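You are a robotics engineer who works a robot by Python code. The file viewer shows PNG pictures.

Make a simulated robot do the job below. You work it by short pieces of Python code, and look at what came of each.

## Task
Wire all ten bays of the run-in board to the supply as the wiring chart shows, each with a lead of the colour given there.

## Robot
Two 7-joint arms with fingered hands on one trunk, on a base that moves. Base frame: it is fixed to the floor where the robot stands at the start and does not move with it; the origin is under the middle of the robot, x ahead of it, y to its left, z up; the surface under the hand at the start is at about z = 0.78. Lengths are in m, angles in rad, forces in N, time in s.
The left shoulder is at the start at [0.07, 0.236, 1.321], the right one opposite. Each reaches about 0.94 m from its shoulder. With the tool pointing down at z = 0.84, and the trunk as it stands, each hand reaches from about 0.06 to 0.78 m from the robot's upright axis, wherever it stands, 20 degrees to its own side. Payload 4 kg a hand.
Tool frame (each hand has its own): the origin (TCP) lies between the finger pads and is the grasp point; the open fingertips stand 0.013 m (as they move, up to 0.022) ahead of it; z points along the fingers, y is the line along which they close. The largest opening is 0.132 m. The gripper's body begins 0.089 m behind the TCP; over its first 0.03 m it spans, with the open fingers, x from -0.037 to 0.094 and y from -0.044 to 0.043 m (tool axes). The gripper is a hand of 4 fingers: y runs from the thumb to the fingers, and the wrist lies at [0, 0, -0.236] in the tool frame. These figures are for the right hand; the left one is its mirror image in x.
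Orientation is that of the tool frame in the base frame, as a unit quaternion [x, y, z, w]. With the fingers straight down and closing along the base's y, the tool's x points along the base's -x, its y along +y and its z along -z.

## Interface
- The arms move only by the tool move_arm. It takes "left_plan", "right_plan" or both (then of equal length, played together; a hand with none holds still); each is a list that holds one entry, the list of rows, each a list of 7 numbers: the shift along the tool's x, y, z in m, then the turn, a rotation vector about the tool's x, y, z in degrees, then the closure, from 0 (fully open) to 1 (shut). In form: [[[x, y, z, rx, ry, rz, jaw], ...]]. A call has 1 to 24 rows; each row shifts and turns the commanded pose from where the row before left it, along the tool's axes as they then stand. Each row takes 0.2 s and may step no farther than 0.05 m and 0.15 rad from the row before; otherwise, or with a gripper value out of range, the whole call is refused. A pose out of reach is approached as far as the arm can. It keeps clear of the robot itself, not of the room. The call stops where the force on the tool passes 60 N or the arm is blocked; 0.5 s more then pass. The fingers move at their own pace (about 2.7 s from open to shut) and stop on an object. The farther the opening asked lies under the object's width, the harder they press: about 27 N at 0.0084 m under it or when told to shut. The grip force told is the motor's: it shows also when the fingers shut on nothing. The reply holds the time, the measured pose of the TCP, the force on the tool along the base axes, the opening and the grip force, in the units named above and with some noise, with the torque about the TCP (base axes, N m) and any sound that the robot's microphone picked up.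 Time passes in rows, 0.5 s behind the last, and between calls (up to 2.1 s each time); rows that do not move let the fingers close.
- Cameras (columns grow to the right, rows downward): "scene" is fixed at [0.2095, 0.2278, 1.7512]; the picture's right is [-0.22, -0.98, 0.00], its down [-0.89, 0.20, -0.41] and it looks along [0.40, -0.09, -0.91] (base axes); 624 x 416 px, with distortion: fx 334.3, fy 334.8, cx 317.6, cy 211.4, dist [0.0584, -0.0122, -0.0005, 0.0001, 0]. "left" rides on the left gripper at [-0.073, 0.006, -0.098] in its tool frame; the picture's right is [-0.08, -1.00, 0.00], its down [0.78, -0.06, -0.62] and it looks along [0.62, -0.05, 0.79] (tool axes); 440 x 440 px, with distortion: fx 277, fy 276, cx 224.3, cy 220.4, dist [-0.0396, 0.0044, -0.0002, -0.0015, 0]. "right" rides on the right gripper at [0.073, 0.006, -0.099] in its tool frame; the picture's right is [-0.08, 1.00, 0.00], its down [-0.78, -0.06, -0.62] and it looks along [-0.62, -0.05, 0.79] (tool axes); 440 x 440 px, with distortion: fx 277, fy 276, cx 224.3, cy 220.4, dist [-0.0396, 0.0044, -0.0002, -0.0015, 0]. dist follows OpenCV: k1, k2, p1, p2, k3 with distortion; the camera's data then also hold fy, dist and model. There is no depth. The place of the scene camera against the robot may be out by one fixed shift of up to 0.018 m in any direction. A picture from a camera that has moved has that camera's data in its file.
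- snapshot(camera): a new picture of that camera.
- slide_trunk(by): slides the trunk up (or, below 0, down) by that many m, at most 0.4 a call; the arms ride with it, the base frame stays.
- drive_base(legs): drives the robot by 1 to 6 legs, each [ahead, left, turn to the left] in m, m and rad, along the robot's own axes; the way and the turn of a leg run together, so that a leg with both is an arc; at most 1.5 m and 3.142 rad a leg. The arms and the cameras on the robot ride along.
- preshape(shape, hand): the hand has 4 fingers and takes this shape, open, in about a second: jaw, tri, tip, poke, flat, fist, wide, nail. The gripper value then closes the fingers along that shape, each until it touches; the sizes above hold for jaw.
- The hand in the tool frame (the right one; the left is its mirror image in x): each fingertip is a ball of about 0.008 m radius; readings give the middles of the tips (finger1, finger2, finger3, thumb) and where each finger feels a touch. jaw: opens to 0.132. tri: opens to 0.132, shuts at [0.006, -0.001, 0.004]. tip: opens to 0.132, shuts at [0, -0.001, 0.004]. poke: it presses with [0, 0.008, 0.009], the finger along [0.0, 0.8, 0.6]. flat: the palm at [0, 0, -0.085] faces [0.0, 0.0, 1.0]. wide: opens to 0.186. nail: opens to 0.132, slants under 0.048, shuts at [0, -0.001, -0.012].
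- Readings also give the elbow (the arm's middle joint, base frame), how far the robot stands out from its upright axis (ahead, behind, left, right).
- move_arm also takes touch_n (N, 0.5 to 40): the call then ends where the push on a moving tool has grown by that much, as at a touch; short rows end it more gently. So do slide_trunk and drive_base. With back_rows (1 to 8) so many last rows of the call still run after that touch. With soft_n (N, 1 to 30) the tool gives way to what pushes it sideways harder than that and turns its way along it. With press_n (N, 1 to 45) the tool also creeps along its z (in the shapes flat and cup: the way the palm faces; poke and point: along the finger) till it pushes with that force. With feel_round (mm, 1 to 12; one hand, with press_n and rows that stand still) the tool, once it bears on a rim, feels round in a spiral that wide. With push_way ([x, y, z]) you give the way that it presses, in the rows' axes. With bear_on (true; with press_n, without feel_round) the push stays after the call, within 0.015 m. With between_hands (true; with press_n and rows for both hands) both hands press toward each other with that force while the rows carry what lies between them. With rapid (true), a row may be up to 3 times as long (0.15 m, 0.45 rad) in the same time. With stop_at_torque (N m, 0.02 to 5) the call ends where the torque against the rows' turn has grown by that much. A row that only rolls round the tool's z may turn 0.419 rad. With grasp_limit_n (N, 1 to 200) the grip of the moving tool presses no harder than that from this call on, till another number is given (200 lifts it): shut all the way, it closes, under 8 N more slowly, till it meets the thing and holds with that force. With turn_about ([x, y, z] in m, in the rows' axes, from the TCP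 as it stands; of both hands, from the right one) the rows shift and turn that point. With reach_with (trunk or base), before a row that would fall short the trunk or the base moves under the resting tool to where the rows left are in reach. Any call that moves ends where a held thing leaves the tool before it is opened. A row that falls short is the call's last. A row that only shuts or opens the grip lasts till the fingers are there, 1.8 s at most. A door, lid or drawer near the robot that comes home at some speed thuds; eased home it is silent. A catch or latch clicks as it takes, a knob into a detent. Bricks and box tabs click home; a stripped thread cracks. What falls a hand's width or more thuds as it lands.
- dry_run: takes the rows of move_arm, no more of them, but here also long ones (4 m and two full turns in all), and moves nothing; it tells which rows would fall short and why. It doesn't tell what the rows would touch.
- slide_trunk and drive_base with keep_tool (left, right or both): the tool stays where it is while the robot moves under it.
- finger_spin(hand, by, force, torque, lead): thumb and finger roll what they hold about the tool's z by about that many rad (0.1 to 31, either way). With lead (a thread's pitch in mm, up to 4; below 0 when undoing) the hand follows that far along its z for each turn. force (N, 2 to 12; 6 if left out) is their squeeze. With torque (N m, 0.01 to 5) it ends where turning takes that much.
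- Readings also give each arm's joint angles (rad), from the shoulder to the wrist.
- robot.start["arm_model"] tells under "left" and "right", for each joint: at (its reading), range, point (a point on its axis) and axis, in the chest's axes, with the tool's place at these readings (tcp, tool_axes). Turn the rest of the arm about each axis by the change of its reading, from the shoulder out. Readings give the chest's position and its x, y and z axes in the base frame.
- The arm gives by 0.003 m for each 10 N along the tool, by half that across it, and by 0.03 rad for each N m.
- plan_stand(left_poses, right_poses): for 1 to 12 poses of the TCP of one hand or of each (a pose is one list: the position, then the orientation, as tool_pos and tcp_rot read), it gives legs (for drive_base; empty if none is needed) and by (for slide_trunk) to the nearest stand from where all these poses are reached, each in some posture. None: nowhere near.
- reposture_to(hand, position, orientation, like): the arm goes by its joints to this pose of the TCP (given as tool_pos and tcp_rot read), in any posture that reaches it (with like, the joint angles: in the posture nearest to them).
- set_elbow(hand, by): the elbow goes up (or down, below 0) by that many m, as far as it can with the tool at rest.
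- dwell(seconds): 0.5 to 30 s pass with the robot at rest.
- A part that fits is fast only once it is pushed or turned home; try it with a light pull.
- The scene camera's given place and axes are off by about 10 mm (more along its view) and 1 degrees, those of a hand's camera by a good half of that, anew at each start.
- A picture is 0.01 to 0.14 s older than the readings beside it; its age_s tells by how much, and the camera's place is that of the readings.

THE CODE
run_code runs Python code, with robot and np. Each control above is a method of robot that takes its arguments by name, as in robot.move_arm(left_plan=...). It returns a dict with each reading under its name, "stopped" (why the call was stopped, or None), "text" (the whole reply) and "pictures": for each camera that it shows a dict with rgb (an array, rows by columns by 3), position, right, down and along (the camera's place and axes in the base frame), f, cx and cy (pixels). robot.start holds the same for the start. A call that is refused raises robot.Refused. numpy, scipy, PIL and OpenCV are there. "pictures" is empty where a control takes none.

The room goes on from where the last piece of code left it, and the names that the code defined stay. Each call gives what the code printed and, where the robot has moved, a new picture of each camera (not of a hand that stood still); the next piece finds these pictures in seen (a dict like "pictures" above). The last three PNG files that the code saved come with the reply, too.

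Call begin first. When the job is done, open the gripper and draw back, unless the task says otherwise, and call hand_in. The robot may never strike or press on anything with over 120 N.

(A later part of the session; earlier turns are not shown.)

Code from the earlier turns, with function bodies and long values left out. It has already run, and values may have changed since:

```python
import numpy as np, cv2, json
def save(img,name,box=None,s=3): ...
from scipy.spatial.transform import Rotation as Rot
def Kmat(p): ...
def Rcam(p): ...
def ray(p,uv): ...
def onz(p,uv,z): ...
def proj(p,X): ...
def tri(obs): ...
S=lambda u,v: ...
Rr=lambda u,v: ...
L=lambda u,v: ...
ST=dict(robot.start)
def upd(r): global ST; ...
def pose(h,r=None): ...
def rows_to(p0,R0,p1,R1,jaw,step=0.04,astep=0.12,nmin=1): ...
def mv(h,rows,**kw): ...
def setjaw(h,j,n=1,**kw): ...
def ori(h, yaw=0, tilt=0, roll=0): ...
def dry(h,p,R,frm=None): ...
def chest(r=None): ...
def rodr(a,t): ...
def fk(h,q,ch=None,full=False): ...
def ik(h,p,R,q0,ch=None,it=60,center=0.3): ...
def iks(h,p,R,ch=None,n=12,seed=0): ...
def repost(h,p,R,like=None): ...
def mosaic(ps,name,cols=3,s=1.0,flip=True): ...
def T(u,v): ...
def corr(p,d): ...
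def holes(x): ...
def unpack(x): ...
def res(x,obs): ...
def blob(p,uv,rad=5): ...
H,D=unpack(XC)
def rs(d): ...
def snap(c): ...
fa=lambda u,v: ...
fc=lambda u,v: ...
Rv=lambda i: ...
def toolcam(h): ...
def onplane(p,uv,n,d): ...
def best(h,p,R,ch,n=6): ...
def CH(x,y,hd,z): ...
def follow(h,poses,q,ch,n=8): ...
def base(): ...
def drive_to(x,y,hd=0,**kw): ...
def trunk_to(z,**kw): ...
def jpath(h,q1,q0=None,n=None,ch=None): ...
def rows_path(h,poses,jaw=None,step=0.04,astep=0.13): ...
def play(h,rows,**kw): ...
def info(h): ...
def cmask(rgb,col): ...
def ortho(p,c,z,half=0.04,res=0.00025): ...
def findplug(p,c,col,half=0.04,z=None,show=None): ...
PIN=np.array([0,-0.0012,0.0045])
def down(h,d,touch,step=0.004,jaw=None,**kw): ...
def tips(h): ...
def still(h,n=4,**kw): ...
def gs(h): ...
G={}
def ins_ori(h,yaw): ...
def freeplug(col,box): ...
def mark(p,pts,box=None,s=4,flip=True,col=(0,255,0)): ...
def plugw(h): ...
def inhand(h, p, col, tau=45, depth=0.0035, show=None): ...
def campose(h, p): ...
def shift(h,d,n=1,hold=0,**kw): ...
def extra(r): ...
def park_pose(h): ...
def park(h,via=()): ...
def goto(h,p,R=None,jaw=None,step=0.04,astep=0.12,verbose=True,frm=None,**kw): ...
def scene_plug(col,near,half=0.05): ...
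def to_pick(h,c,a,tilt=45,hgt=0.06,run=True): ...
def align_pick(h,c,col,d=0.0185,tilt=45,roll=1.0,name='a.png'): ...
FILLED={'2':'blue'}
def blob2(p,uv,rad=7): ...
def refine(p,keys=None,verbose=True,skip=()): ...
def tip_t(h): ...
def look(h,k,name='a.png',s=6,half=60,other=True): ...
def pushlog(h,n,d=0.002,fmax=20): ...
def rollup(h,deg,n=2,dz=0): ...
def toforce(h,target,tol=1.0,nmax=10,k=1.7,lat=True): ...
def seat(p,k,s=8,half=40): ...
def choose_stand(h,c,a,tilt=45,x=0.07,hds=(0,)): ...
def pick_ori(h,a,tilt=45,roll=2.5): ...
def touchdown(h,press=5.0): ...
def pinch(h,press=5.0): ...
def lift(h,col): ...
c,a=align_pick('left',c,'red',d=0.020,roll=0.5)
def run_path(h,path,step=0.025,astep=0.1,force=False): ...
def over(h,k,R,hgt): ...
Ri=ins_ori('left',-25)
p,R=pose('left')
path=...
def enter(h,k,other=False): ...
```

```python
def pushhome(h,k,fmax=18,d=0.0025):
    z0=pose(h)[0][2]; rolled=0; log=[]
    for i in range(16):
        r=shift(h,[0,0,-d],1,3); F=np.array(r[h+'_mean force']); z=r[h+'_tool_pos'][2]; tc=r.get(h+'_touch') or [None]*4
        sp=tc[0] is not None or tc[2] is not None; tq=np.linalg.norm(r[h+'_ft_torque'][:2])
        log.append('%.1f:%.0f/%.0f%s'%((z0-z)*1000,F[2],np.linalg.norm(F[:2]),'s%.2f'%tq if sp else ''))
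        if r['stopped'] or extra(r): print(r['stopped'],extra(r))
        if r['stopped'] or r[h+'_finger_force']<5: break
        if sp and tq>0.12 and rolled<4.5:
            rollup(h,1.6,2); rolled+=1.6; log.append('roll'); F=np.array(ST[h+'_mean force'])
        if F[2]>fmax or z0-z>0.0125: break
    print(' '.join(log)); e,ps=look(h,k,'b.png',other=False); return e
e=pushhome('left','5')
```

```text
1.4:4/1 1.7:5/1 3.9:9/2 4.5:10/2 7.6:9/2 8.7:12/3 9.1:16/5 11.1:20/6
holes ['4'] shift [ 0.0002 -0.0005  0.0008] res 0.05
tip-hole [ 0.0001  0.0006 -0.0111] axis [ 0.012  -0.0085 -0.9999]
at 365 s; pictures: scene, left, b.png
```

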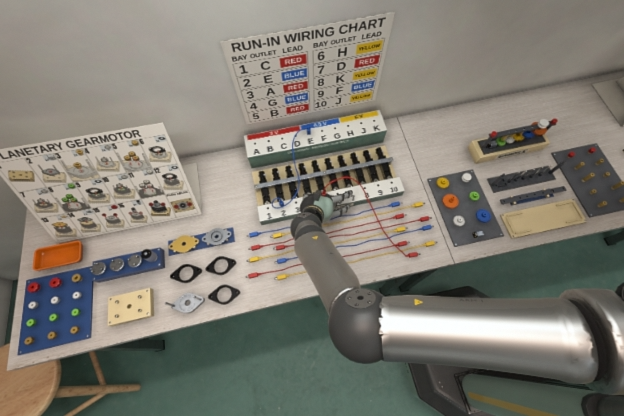

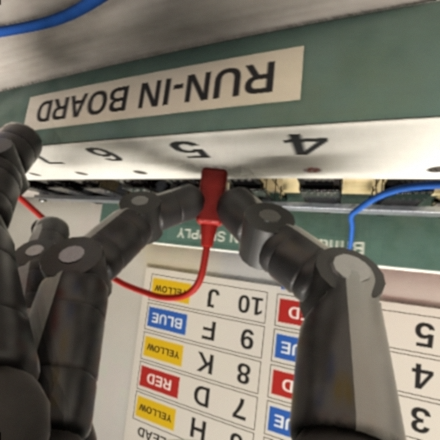

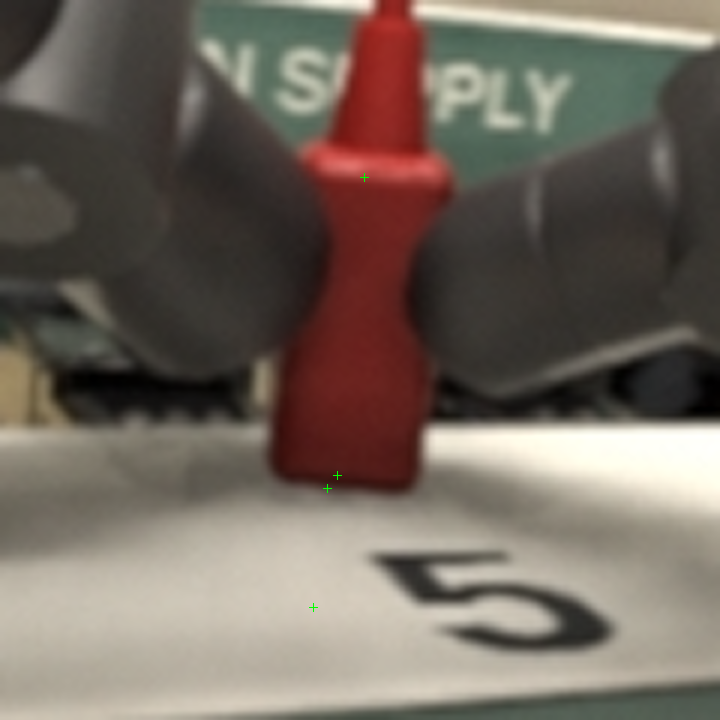

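```python
def finish(h,k,col,openj=0.85,back=4):
    toforce(h,0.5,1.5); F=toforce(h,-3,1.0,5,k=2.2,lat=False); held=F[2]<-1.5
    toforce(h,2.5,1.5)
    r=setjaw(h,openj,4); print('open',ST[h+'_width'],r[h+'_mean force'],'HELD' if held else 'NOT HELD')
    r=mv(h,[[0,0,-0.008,0,0,0,openj]]*back+[[0,0,0,0,0,0,openj]]); print(r['stopped'],r[h+'_wrist_force'])
    FILLED[k]=col
    save(seat(snap(h),k),'a.png',None,1)
finish('left','5','red')
```

```text
toforce 0.5 [(0.8355, np.float64(11.5)), (0.8374, np.float64(4.4)), (0.8375, np.float64(2.6)), (0.8375, np.float64(1.0))] [-1.25 -0.66  0.98]
toforce -3 [(0.8377, np.float64(0.8)), (0.838, np.float64(-3.6))] [-0.3   0.6  -3.58]
toforce 2.5 [(0.8382, np.float64(-1.3)), (0.8377, np.float64(3.0))] [-0.3   0.69  3.02]
open 0.0195 [-0.09, 0.49, 1.18] HELD
None [-0.7, -0.4, 0.6]
at 379 s; pictures: scene, left, a.png
```

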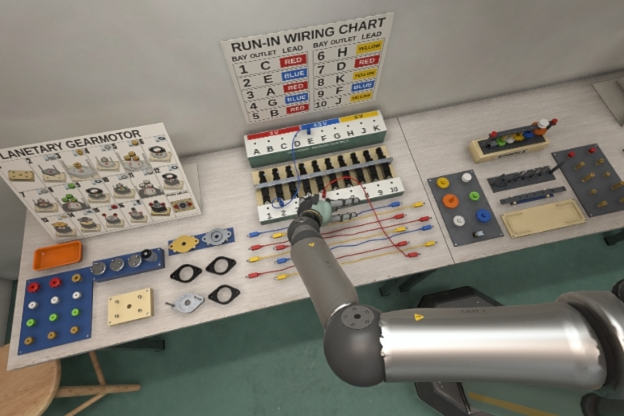

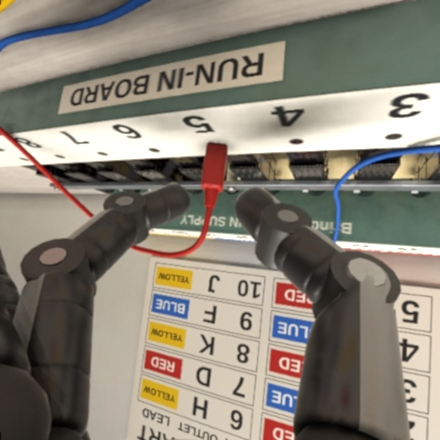

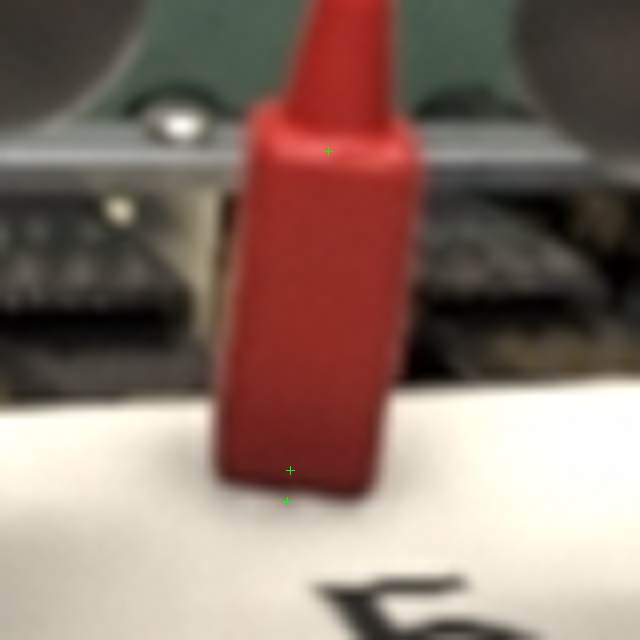

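```python
def retreat(h):
    p,R=pose(h); u=-R.apply([0,0,1]); u[2]=0; u/=np.linalg.norm(u)
    park(h,[(p+u*0.03+[0,0,0.05],R),(np.r_[p[:2]+u[:2]*0.06,max(1.02,p[2]+0.1)],R)])
retreat('left')
def table_view(name='a.png',p=None):
    p=p or snap('scene'); res=0.0006; gx=np.arange(0.92,0.33,-res); gy=np.arange(0.45,-0.27,-res)
    X=np.stack([gx[:,None]+0*gy,gy+0*gx[:,None],np.full((len(gx),len(gy)),0.788)],-1)
    uv=proj(p,X.reshape(-1,3)).reshape(len(gx),len(gy),2).astype(np.float32); im=cv2.remap(p['rgb'],uv[...,0],uv[...,1],cv2.INTER_CUBIC)
    out=[]
    for col in ('red','blue','yellow'):
        m=cmask(im,col).astype(np.uint8); o=cv2.morphologyEx(m,cv2.MORPH_OPEN,cv2.getStructuringElement(cv2.MORPH_ELLIPSE,(13,13)))
        n,l,st,ce=cv2.connectedComponentsWithStats(o)
        for i in range(1,n):
            P=X[l==i][:,:2]; c=P.mean(0)
            if 300<st[i,4]<1600 and c[0]<0.6 and -0.23<c[1]<0.41:
                w,v=np.linalg.eigh(np.cov(P.T)); a=v[:,1]*np.sign(v[1,1])*np.sign(c[1]-0.1); out.append((col,np.r_[c,0.788],np.r_[a,0]))
                cv2.arrowedLine(im,tuple(ce[i].astype(int)),tuple((ce[i]-a[::-1]*60).astype(int)),(0,255,0),1)
    save(im,name,None,1); out.sort(key=lambda o:(o[1][1]>0.1,o[1][0]))
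    for i,o in enumerate(out): print(i,o[0],o[1][:2].round(3),o[2][:2].round(2))
    return out
PL=table_view()
```

```text
left [0.543, -0.0318, 1.0769] q [1.166, 1.534, -1.103, 2.416, -1.208, -0.421, 0.798] el [0.182, 0.1867, 1.3284] F [-0.4, 1.2, 0.1] w 0.0195 grip 0.1
0 red [ 0.533 -0.094] [ 0.03 -1.  ]
1 blue [ 0.575 -0.094] [ 0.02 -1.  ]
2 yellow [0.427 0.294] [-0.01  1.  ]
3 red [0.451 0.373] [0.02 1.  ]
4 blue [0.475 0.286] [0.02 1.  ]
5 yellow [0.496 0.364] [0. 1.]
6 red [0.516 0.283] [0.04 1.  ]
7 red [0.532 0.355] [-0.01  1.  ]
8 yellow [0.554 0.284] [0. 1.]
9 blue [0.574 0.354] [0.01 1.  ]
at 382 s; pictures: scene, left, a.png
```

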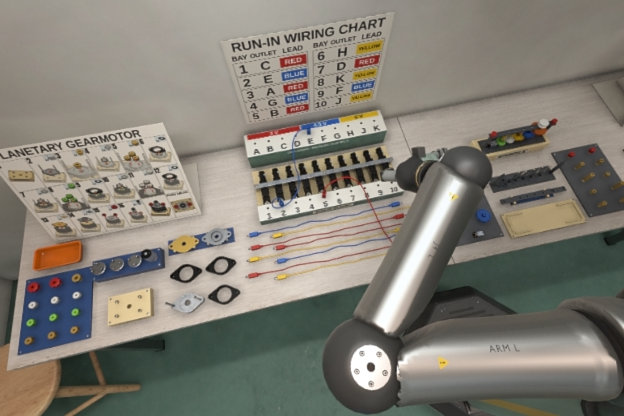

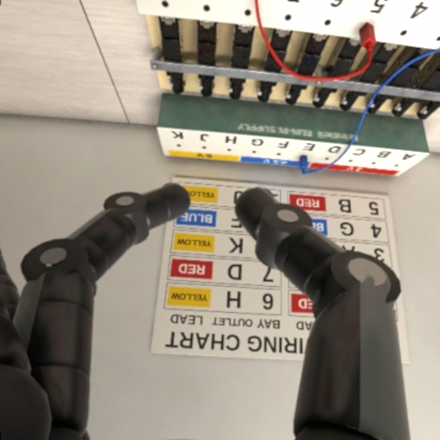

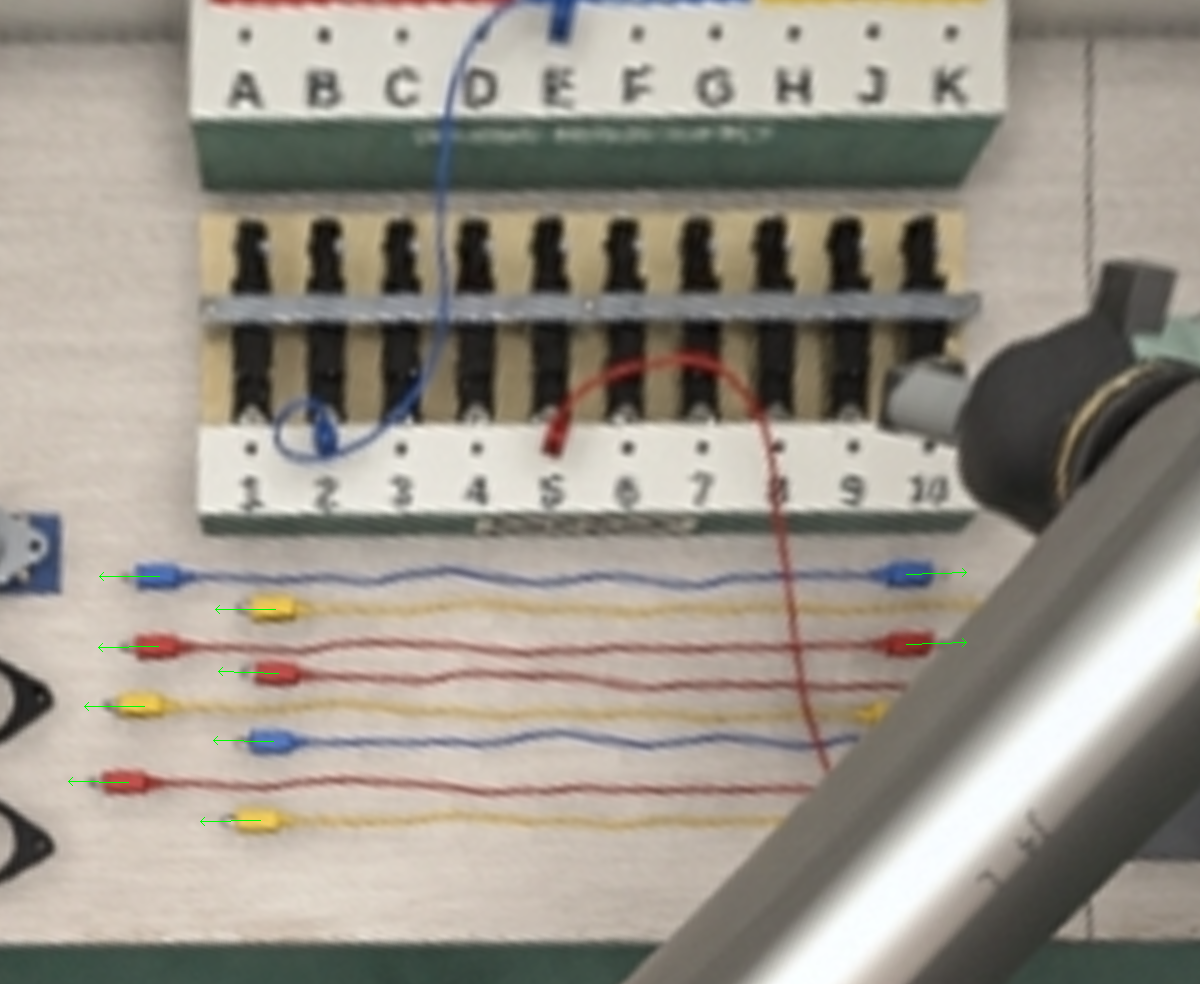

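```python
drive_to(0.06,0.12); setjaw('right',0.85)
PL=table_view()
```

```text
base [0.0567, 0.1192, 0.005] None
0 red [ 0.408 -0.094] [-0.05 -1.  ]
1 yellow [ 0.429 -0.154] [ 0.04 -1.  ]
2 red [ 0.447 -0.074] [ 0.06 -1.  ]
3 blue [ 0.48  -0.163] [ 0.06 -1.  ]
4 yellow [ 0.492 -0.083] [ 0.02 -1.  ]
5 red [ 0.508 -0.166] [ 0.03 -1.  ]
6 red [ 0.534 -0.094] [ 0.01 -1.  ]
7 yellow [ 0.558 -0.164] [ 0.04 -1.  ]
8 blue [ 0.576 -0.094] [ 0.02 -1.  ]
9 yellow [0.428 0.294] [0.01 1.  ]
10 red [0.451 0.374] [0.02 1.  ]
11 blue [0.475 0.286] [0.02 1.  ]
12 yellow [0.496 0.364] [0. 1.]
13 red [0.516 0.283] [0.04 1.  ]
14 red [0.532 0.355] [-0.01  1.  ]
15 yellow [0.554 0.284] [-0.01  1.  ]
16 blue [0.574 0.354] [-0.  1.]
at 387 s; pictures: scene, right, left, a.png
```

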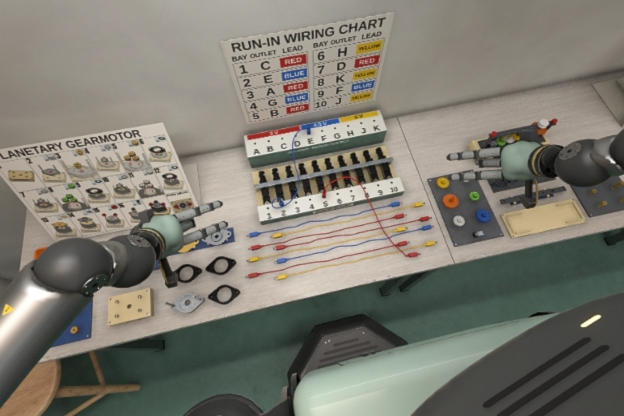

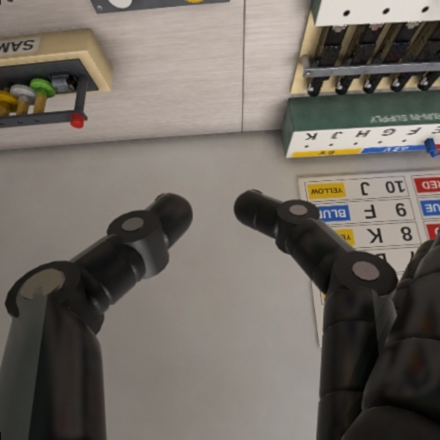

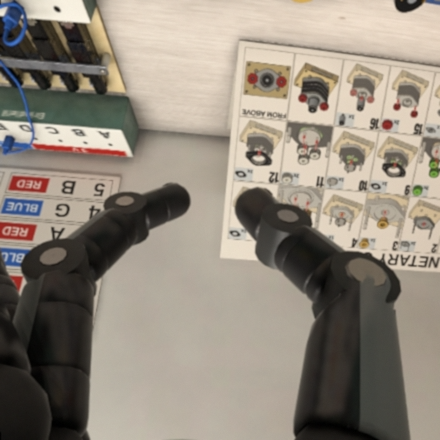

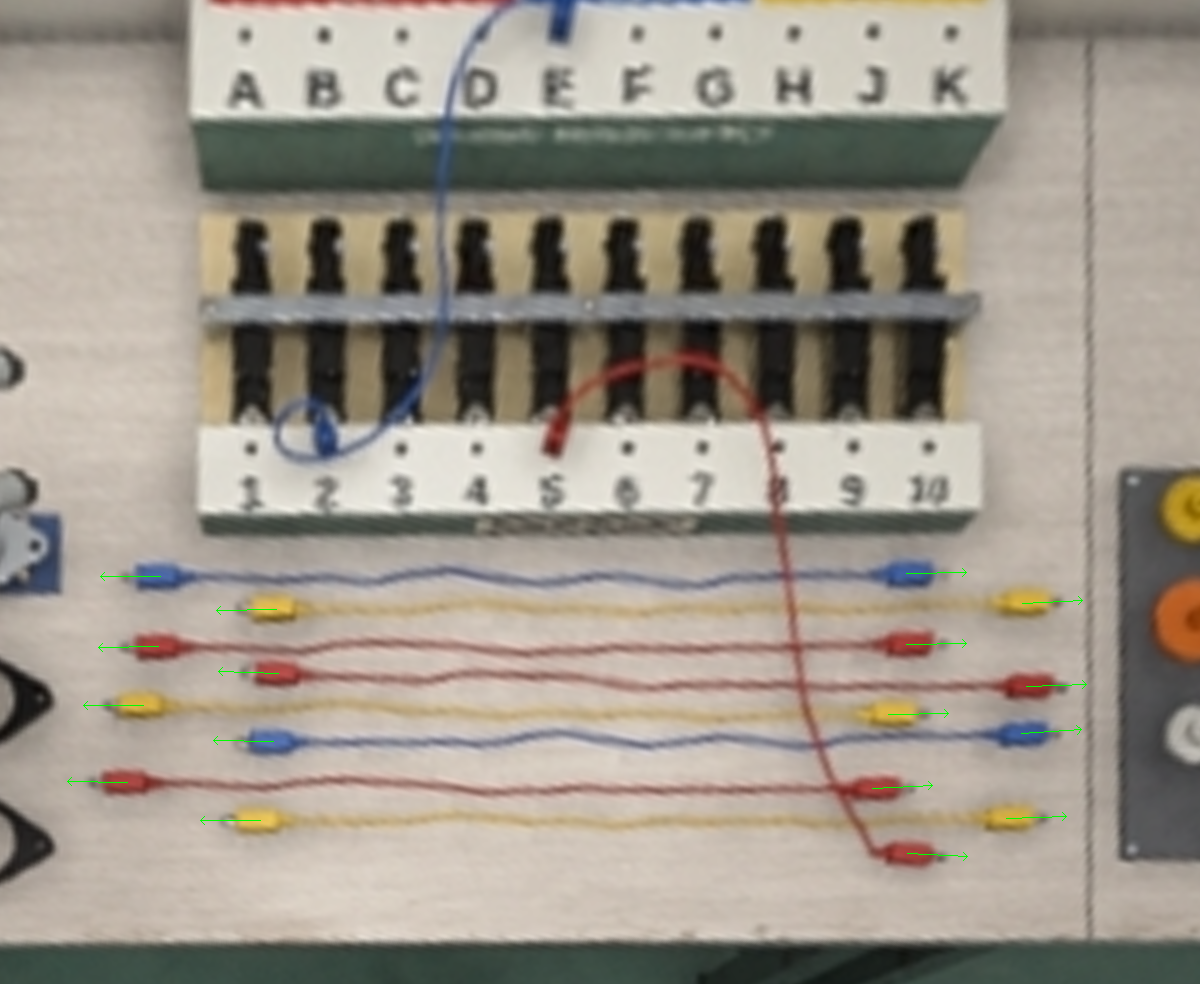

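```python
c,a=PL[0][1],PL[0][2]
m,y,hd,_=choose_stand('right',c,a)
drive_to(0.07,y,hd)
if to_pick('right',c,a):
    setjaw('right',0.87)
    c,a=align_pick('right',c,'red',d=0.020,roll=0.5)
```

```text
[(np.float64(0.06), np.float64(0.406), 0, np.float64(1.99)), (np.float64(0.15), np.float64(0.456), 0, np.float64(1.92)), (np.float64(0.25), np.float64(0.506), 0, np.float64(1.84)), (np.float64(0.37), np.float64(0.556), 0, np.float64(1.73)), (np.float64(0.37), np.float64(0.606), 0, np.float64(1.59)), (np.float64(0.32), np.float64(0.656), 0, np.float64(1.43))]
base [0.0673, 0.6067, -0.004] None
[ 0.16  1.21 -0.56  1.52 -1.36 -1.12 -1.34] 0.0 0.11
every row is in reach
[[0.55, 0.2, 1.06], [0.57, 0.16, 1.04], [0.57, 0.12, 1.01], [0.57, 0.08, 0.98], [0.55, 0.04, 0.98], [0.52, -0.0, 0.93], [0.47, -0.04, 0.89], [0.41, -0.08, 0.84]]
right [0.4081, -0.0795, 0.8431] q [1.047, 1.311, -1.751, 1.567, -1.229, -0.853, -1.087] el [0.2391, 0.0463, 1.2679] F [-0.1, -0.3, -0.7] w 0.0207 grip 0.0
plug [ 0.4058 -0.095   0.788 ] [-0.1576 -0.9875  0.    ] 0.0105
plug [ 0.4055 -0.0944  0.788 ] [-0.059  -0.9983  0.    ] 0.0117
plug [ 0.4057 -0.0947  0.788 ] [-0.0667 -0.9978  0.    ] 0.0118 rest [ 0.001  -0.0002  0.    ]
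at 398 s; pictures: scene, right, left, a.png
```

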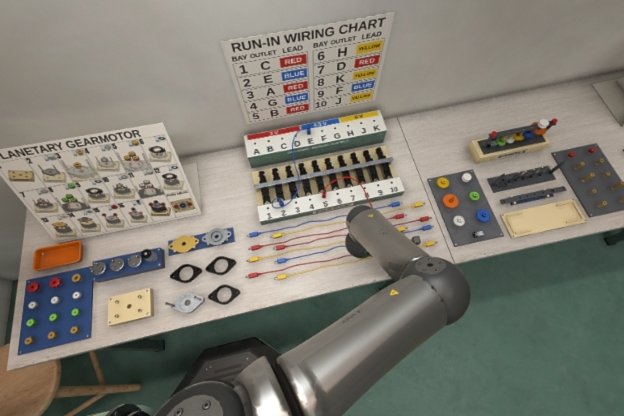

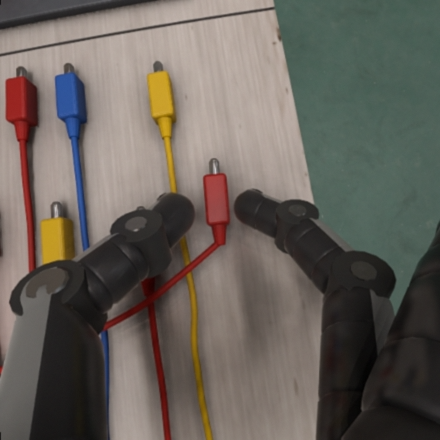

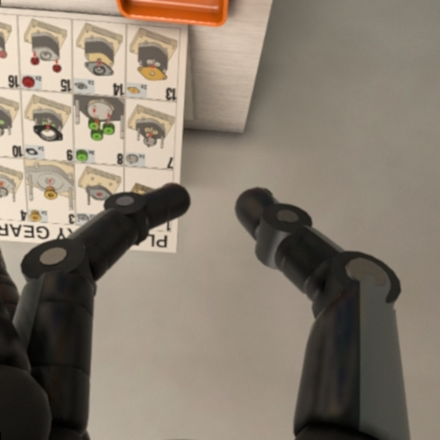

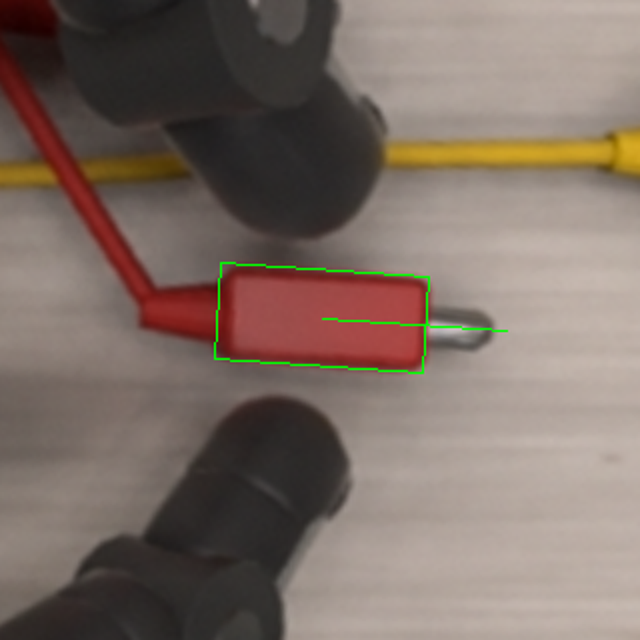

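```python
def pinchz(h):
    p=snap(h); pc,Rc=campose(h,p); z=(pc+Rc.apply(PIN))[2]; z2=(pose(h)[0]+pose(h)[1].apply(PIN))[2]; return p,round((z+z2)/2,4)
setjaw('right',0.885,2)
touchdown('right'); p,z=pinchz('right'); print('pinch z',z)
for i in range(4):
    r=shift('right',[0,0,-0.0012],1,3); F=r['right_mean force']
    if F[2]>4: break
p2,z=pinchz('right'); print('pinch z',z,F); gs('right')
save(np.hstack([p['rgb'][125:285,135:295],p2['rgb'][125:285,135:295]]),'b.png',None,4)
```

```text
touch True tips z [0.8193 0.7922 0.7894 0.7921] touch [None, [0.0003, 0.0063, 0.0047], None, [-0.0009, -0.0059, 0.0039]]
pinch z 0.7919
pinch z 0.7908 [-0.37, 0.0, 6.45]
403.1 [ 0.0226  0.1002 -0.0098 -0.0001  0.0156  0.0044 -0.0228  0.1027 -0.0129  0.001  -0.0167  0.0025] 0.1 0.016 [None, [0.0003, 0.0063, 0.0047], None, [-0.0009, -0.0059, 0.0039]]
at 403 s; pictures: scene, right, b.png
```

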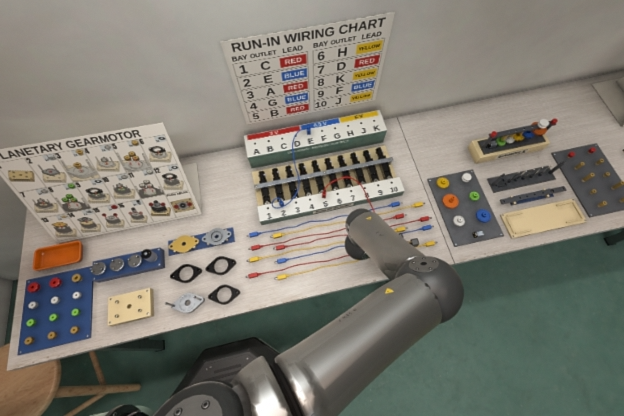

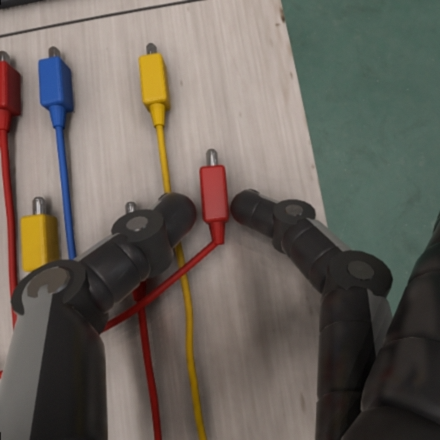

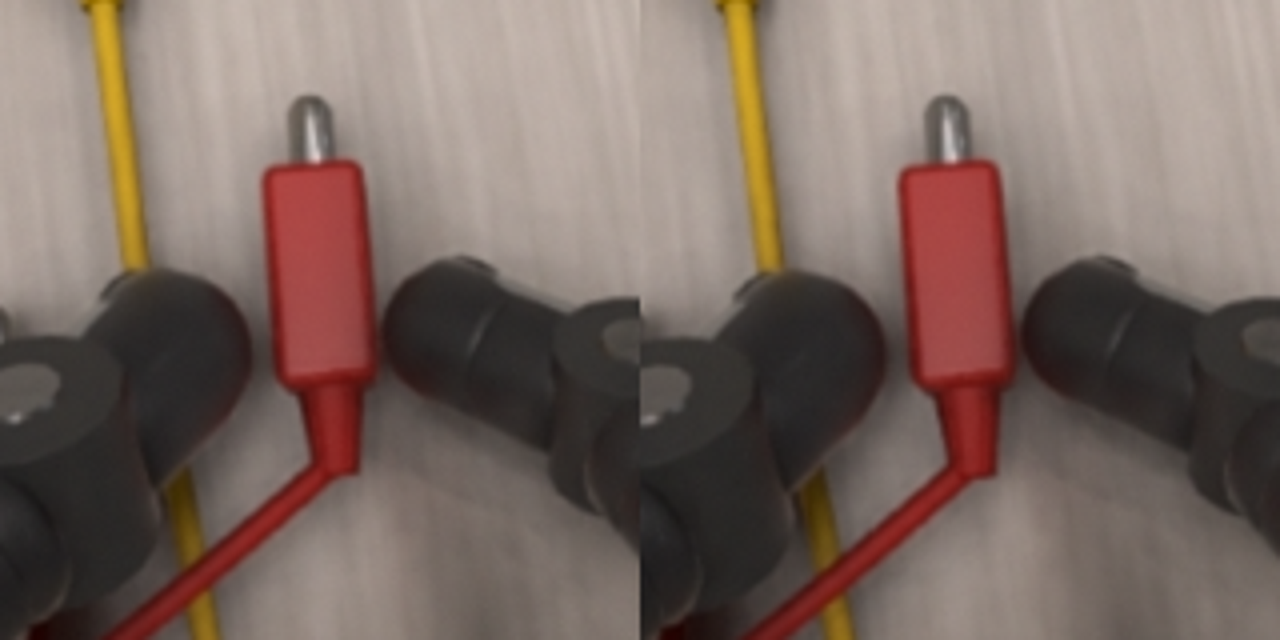

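```python
shift('right',[0,0,0.003],1,1); shift('right',a*0.002,1,1); r=shift('right',[0,0,-0.003],2,3); print(r['right_mean force'])
r=setjaw('right',1.0,3,grasp_limit_n=5); upd(robot.dwell(seconds=0.5)); gs('right'); print(pinchz('right')[1])
lift('right','red')
```

```text
[0.3, 0.27, 5.72]
408.0 [ 0.0227  0.0851  0.0014  0.0001  0.0109  0.0053 -0.0223  0.0858 -0.0003  0.     -0.0143  0.0028] 4.9 0.0087 [None, [-0.0001, 0.0052, 0.0043], None, [-0.0027, -0.0114, 0.0091]]
0.7914
411.4 [ 0.0227  0.078   0.0028 -0.0004  0.0107  0.0048 -0.0227  0.078   0.003  -0.0001 -0.0136  0.0027] 12.2 0.0075 [None, [-0.0002, 0.0064, 0.0054], None, [0.0003, -0.0058, 0.0032]]
inhand front 0.0176 lat -0.0007 slope -0.057 width 0.0114
at 411 s; pictures: scene, right, b.png
```

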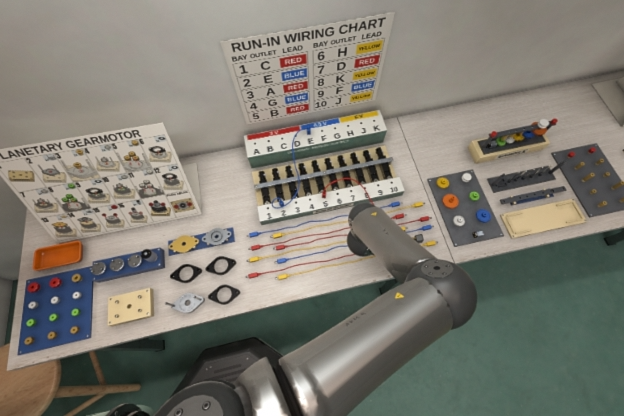

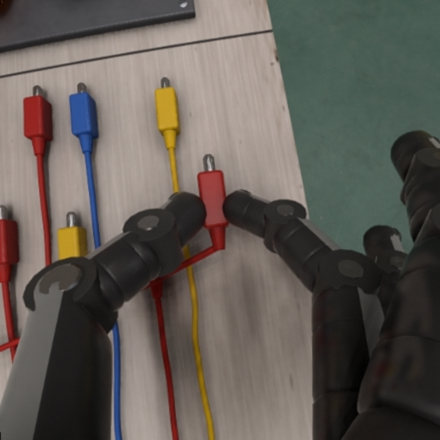

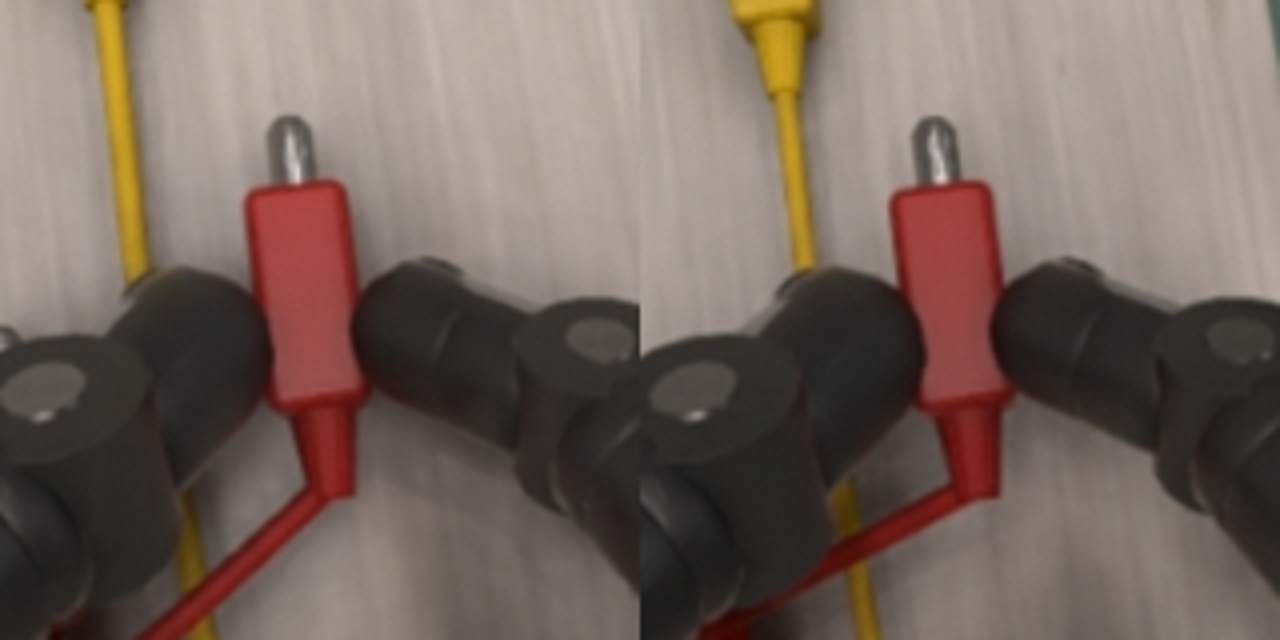

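```python
Ri=ins_ori('right',25); p,R=pose('right')
path=[(p+[0.01,0.0,0.07],R),([0.49,-0.05,0.98],ori('right',75,15)),([0.59,0.0,1.03],ori('right',50,-20)),([0.72,0.10,1.04],Ri),([0.80,0.22,0.99],Ri),(over('right','B',Ri,0.06),Ri),(over('right','B',Ri,0.025),Ri)]
if run_path('right',path):
    G['right']=inhand('right',snap('right'),'red',depth=0.0045)
    e,ps=look('right','B',other=False)
```

```text
right [0.8454, 0.2534, 0.9076] q [1.246, 0.82, -1.679, 1.016, -0.391, 0.192, -0.133] el [0.3828, 0.1418, 1.245] F [0.1, -0.2, 0.2] w 0.0067 grip 11.8
inhand front 0.0178 lat -0.0005 slope -0.057 width 0.0111
holes ['A', 'B', 'C'] shift [-0.0007 -0.0001 -0.0006] res 0.06
tip-hole [-0.0015  0.0016  0.0245] axis [ 0.0008 -0.0001 -1.    ]
at 420 s; pictures: scene, right, a.png
```

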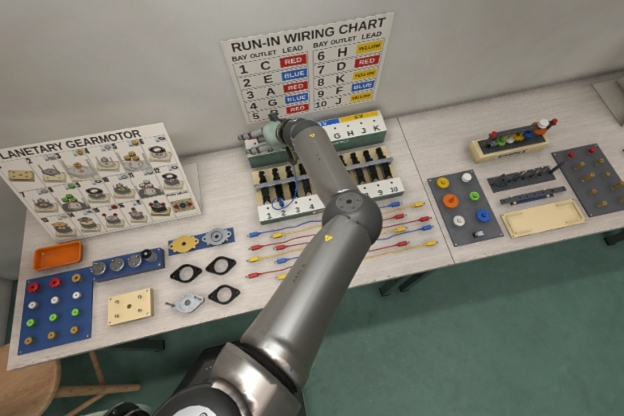

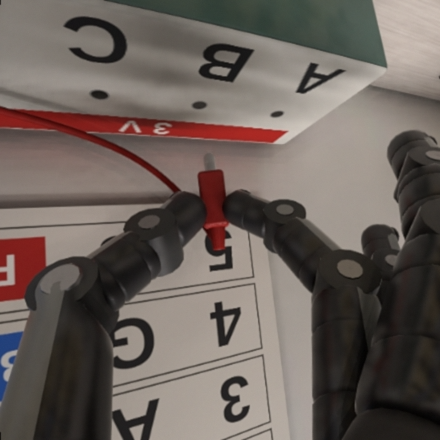

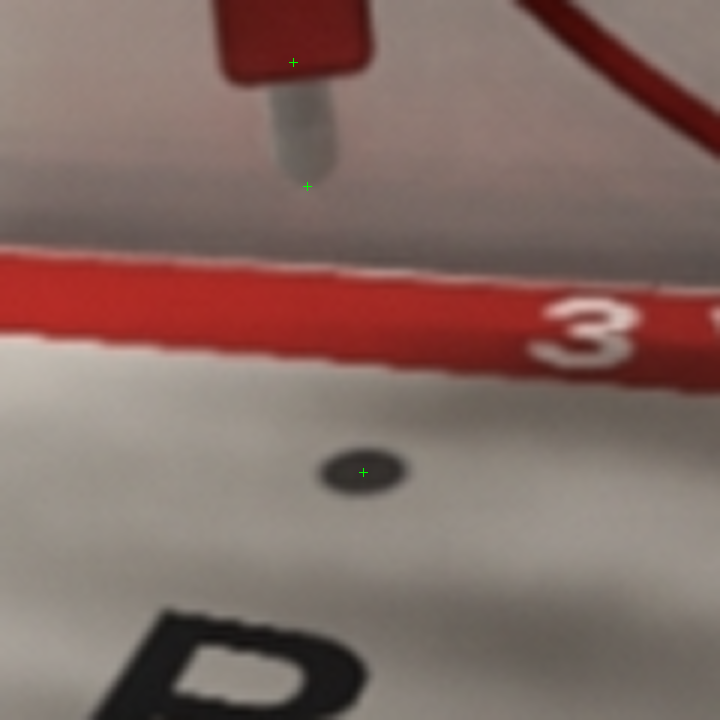

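```python
e=enter('right','B')
if e[2]<-0.001 and np.linalg.norm(e[:2])<0.002:
    e=pushhome('right','B')
```

```text
holes ['A', 'B', 'C'] shift [-0.0007 -0.0001 -0.0006] res 0.06
tip-hole [-0.0015  0.0016  0.0245] axis [ 0.0008 -0.0001 -1.    ]
holes ['A', 'B', 'C'] shift [-0.0001 -0.0004 -0.0006] res 0.22
tip-hole [-0.0009  0.0007  0.0098] axis [ 0.0027 -0.0003 -1.    ]
holes ['A', 'B', 'C'] shift [-0.0015  0.0002 -0.0006] res 0.52
tip-hole [-0.0002 -0.0011  0.0044] axis [ 0.0006 -0.0022 -1.    ]
holes ['A', 'B', 'C'] shift [-0.0012 -0.0016 -0.    ] res 0.54
tip-hole [0.0003 0.0001 0.0043] axis [ 0.0025 -0.0015 -1.    ]
touch True [-0.55  0.2   0.65] [None, [0.0002, 0.0063, 0.0054], None, [0.0, -0.0065, 0.0038]]
holes ['A', 'C'] shift [-0.     -0.0005 -0.0011] res 0.11
tip-hole [ 0.0009 -0.0005  0.0001] axis [ 0.0016 -0.002  -1.    ]
at 427 s; pictures: scene, right, b.png, a.png
```

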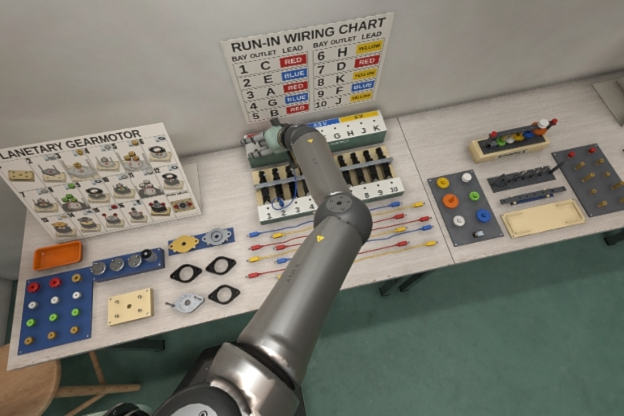

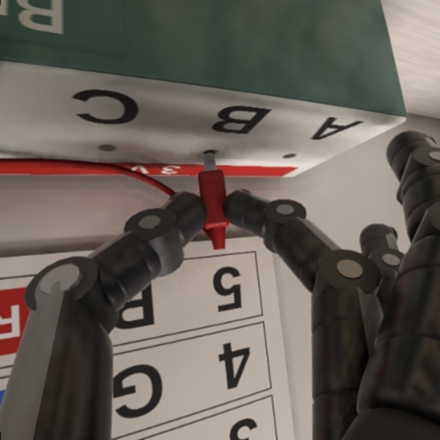

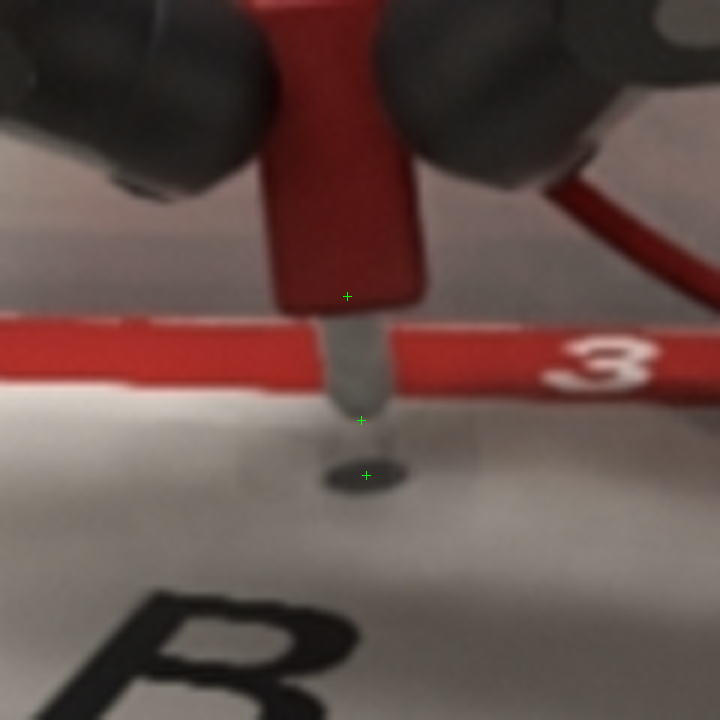

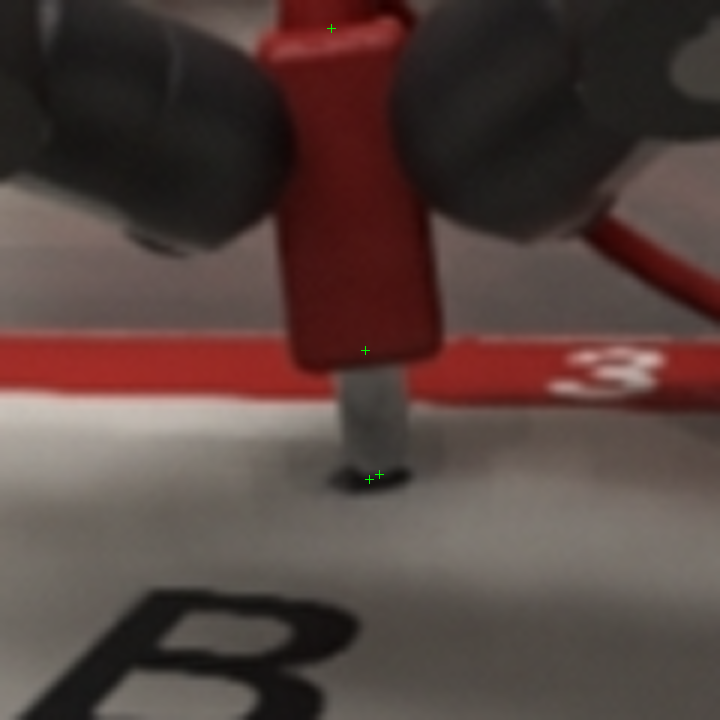

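```python
def udir(h):
    u=-pose(h)[1].apply([0,0,1]); u[2]=0; return u/np.linalg.norm(u)
def reenter(h,k,e,du=0.001):
    shift(h,np.r_[-e[:2],0.0012]+udir(h)*du,1,2)
    r=down(h,0.006,3,step=0.001); print('touch',r['stopped'] is not None,still(h))
    e,ps=look(h,k,'a.png',other=False); return e
e=reenter('right','B',e)
if e[2]<-0.001 and np.linalg.norm(e[:2])<0.0025:
    e=pushhome('right','B')
```

```text
touch True [-0.48 -0.2   0.17]
holes ['A', 'C'] shift [-0.0007 -0.0004 -0.0003] res 0.07
tip-hole [-0.0009 -0.0002 -0.0019] axis [ 0.0028 -0.0018 -1.    ]
0.7:2/1 3.1:5/1 3.4:7/1 3.7:10/2 5.2:12/3 9.4:10/3 9.6:12/3 10.2:17/6 10.6:20/5
holes ['A', 'C'] shift [-0.0001 -0.0005 -0.002 ] res 0.11
tip-hole [ 0.     -0.0012 -0.0116] axis [ 0.0156  0.0034 -0.9999]
at 441 s; pictures: scene, right, a.png, b.png
```

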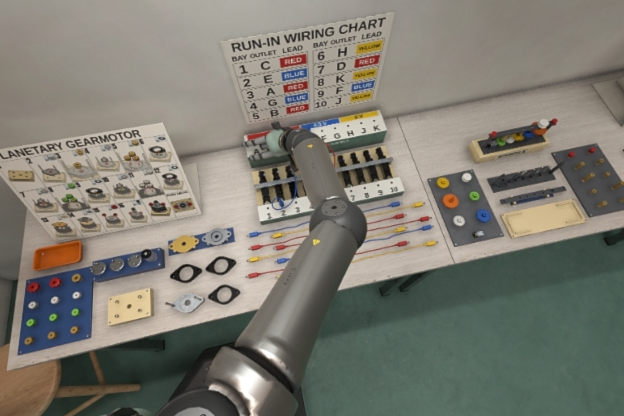

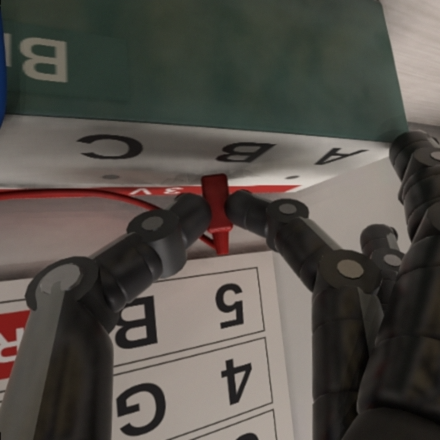

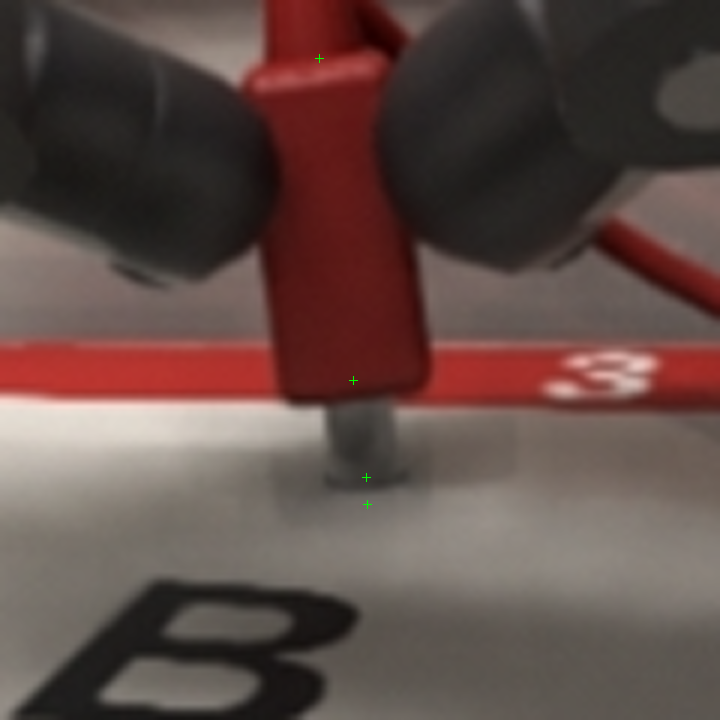

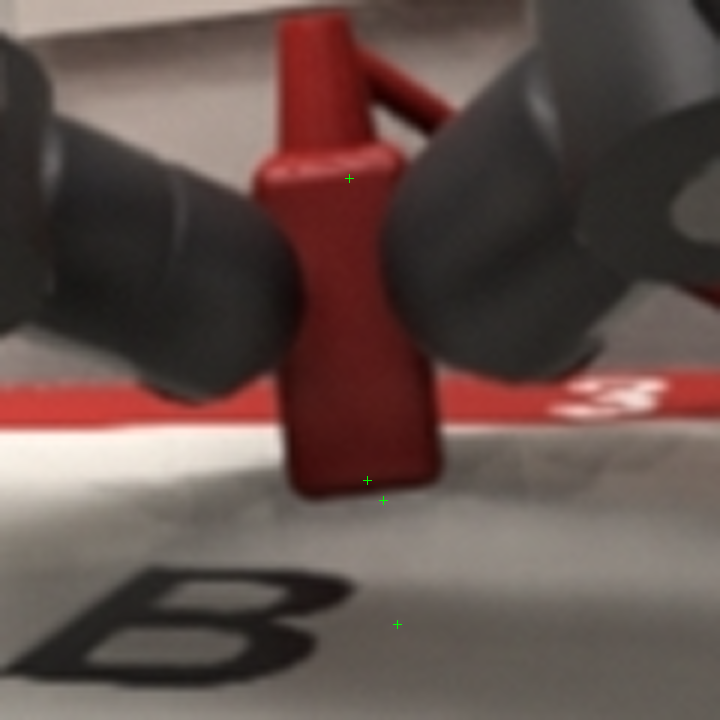

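```python
finish('right','B','red')
retreat('right')
drive_to(0.06,0.12)
PL=table_view('b.png')
```

```text
toforce 0.5 [(0.8719, np.float64(13.5)), (0.872, np.float64(5.4)), (0.8721, np.float64(3.5)), (0.8723, np.float64(1.8))] [ 1.61 -0.46  1.81]
toforce -3 [(0.8723, np.float64(-0.3)), (0.8723, np.float64(-0.4)), (0.8725, np.float64(-2.0))] [ 1.68 -0.54 -2.03]
toforce 2.5 [(0.8726, np.float64(1.2))] [ 0.11 -1.13  1.17]
open 0.0202 [0.1, -0.22, 0.95] HELD
None [0.9, -0.3, 0.1]
right [0.5369, 0.2428, 1.0787] q [1.452, 1.566, -1.405, 2.435, -1.18, -0.424, 0.787] el [0.1716, 0.0244, 1.3355] F [0.0, -0.7, 0.2] w 0.0202 grip 0.0
base [0.0642, 0.1259, 0.002] None
0 yellow [ 0.429 -0.157] [ 0.01 -1.  ]
1 red [ 0.447 -0.075] [ 0.04 -1.  ]
2 blue [ 0.48  -0.163] [ 0.06 -1.  ]
3 yellow [ 0.491 -0.084] [ 0.07 -1.  ]
4 red [ 0.508 -0.166] [ 0.03 -1.  ]
5 red [ 0.533 -0.094] [ 0.01 -1.  ]
6 yellow [ 0.558 -0.164] [ 0.05 -1.  ]
7 blue [ 0.576 -0.094] [ 0.03 -1.  ]
8 yellow [0.427 0.291] [0.01 1.  ]
9 red [0.451 0.374] [0.02 1.  ]
10 blue [0.475 0.286] [0. 1.]
11 yellow [0.496 0.364] [0.01 1.  ]
12 red [0.516 0.283] [0.03 1.  ]
13 red [0.532 0.355] [0. 1.]
14 yellow [0.554 0.285] [-0.  1.]
15 blue [0.574 0.354] [0.02 1.  ]
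at 460 s; pictures: scene, right, left, a.png, b.png
```

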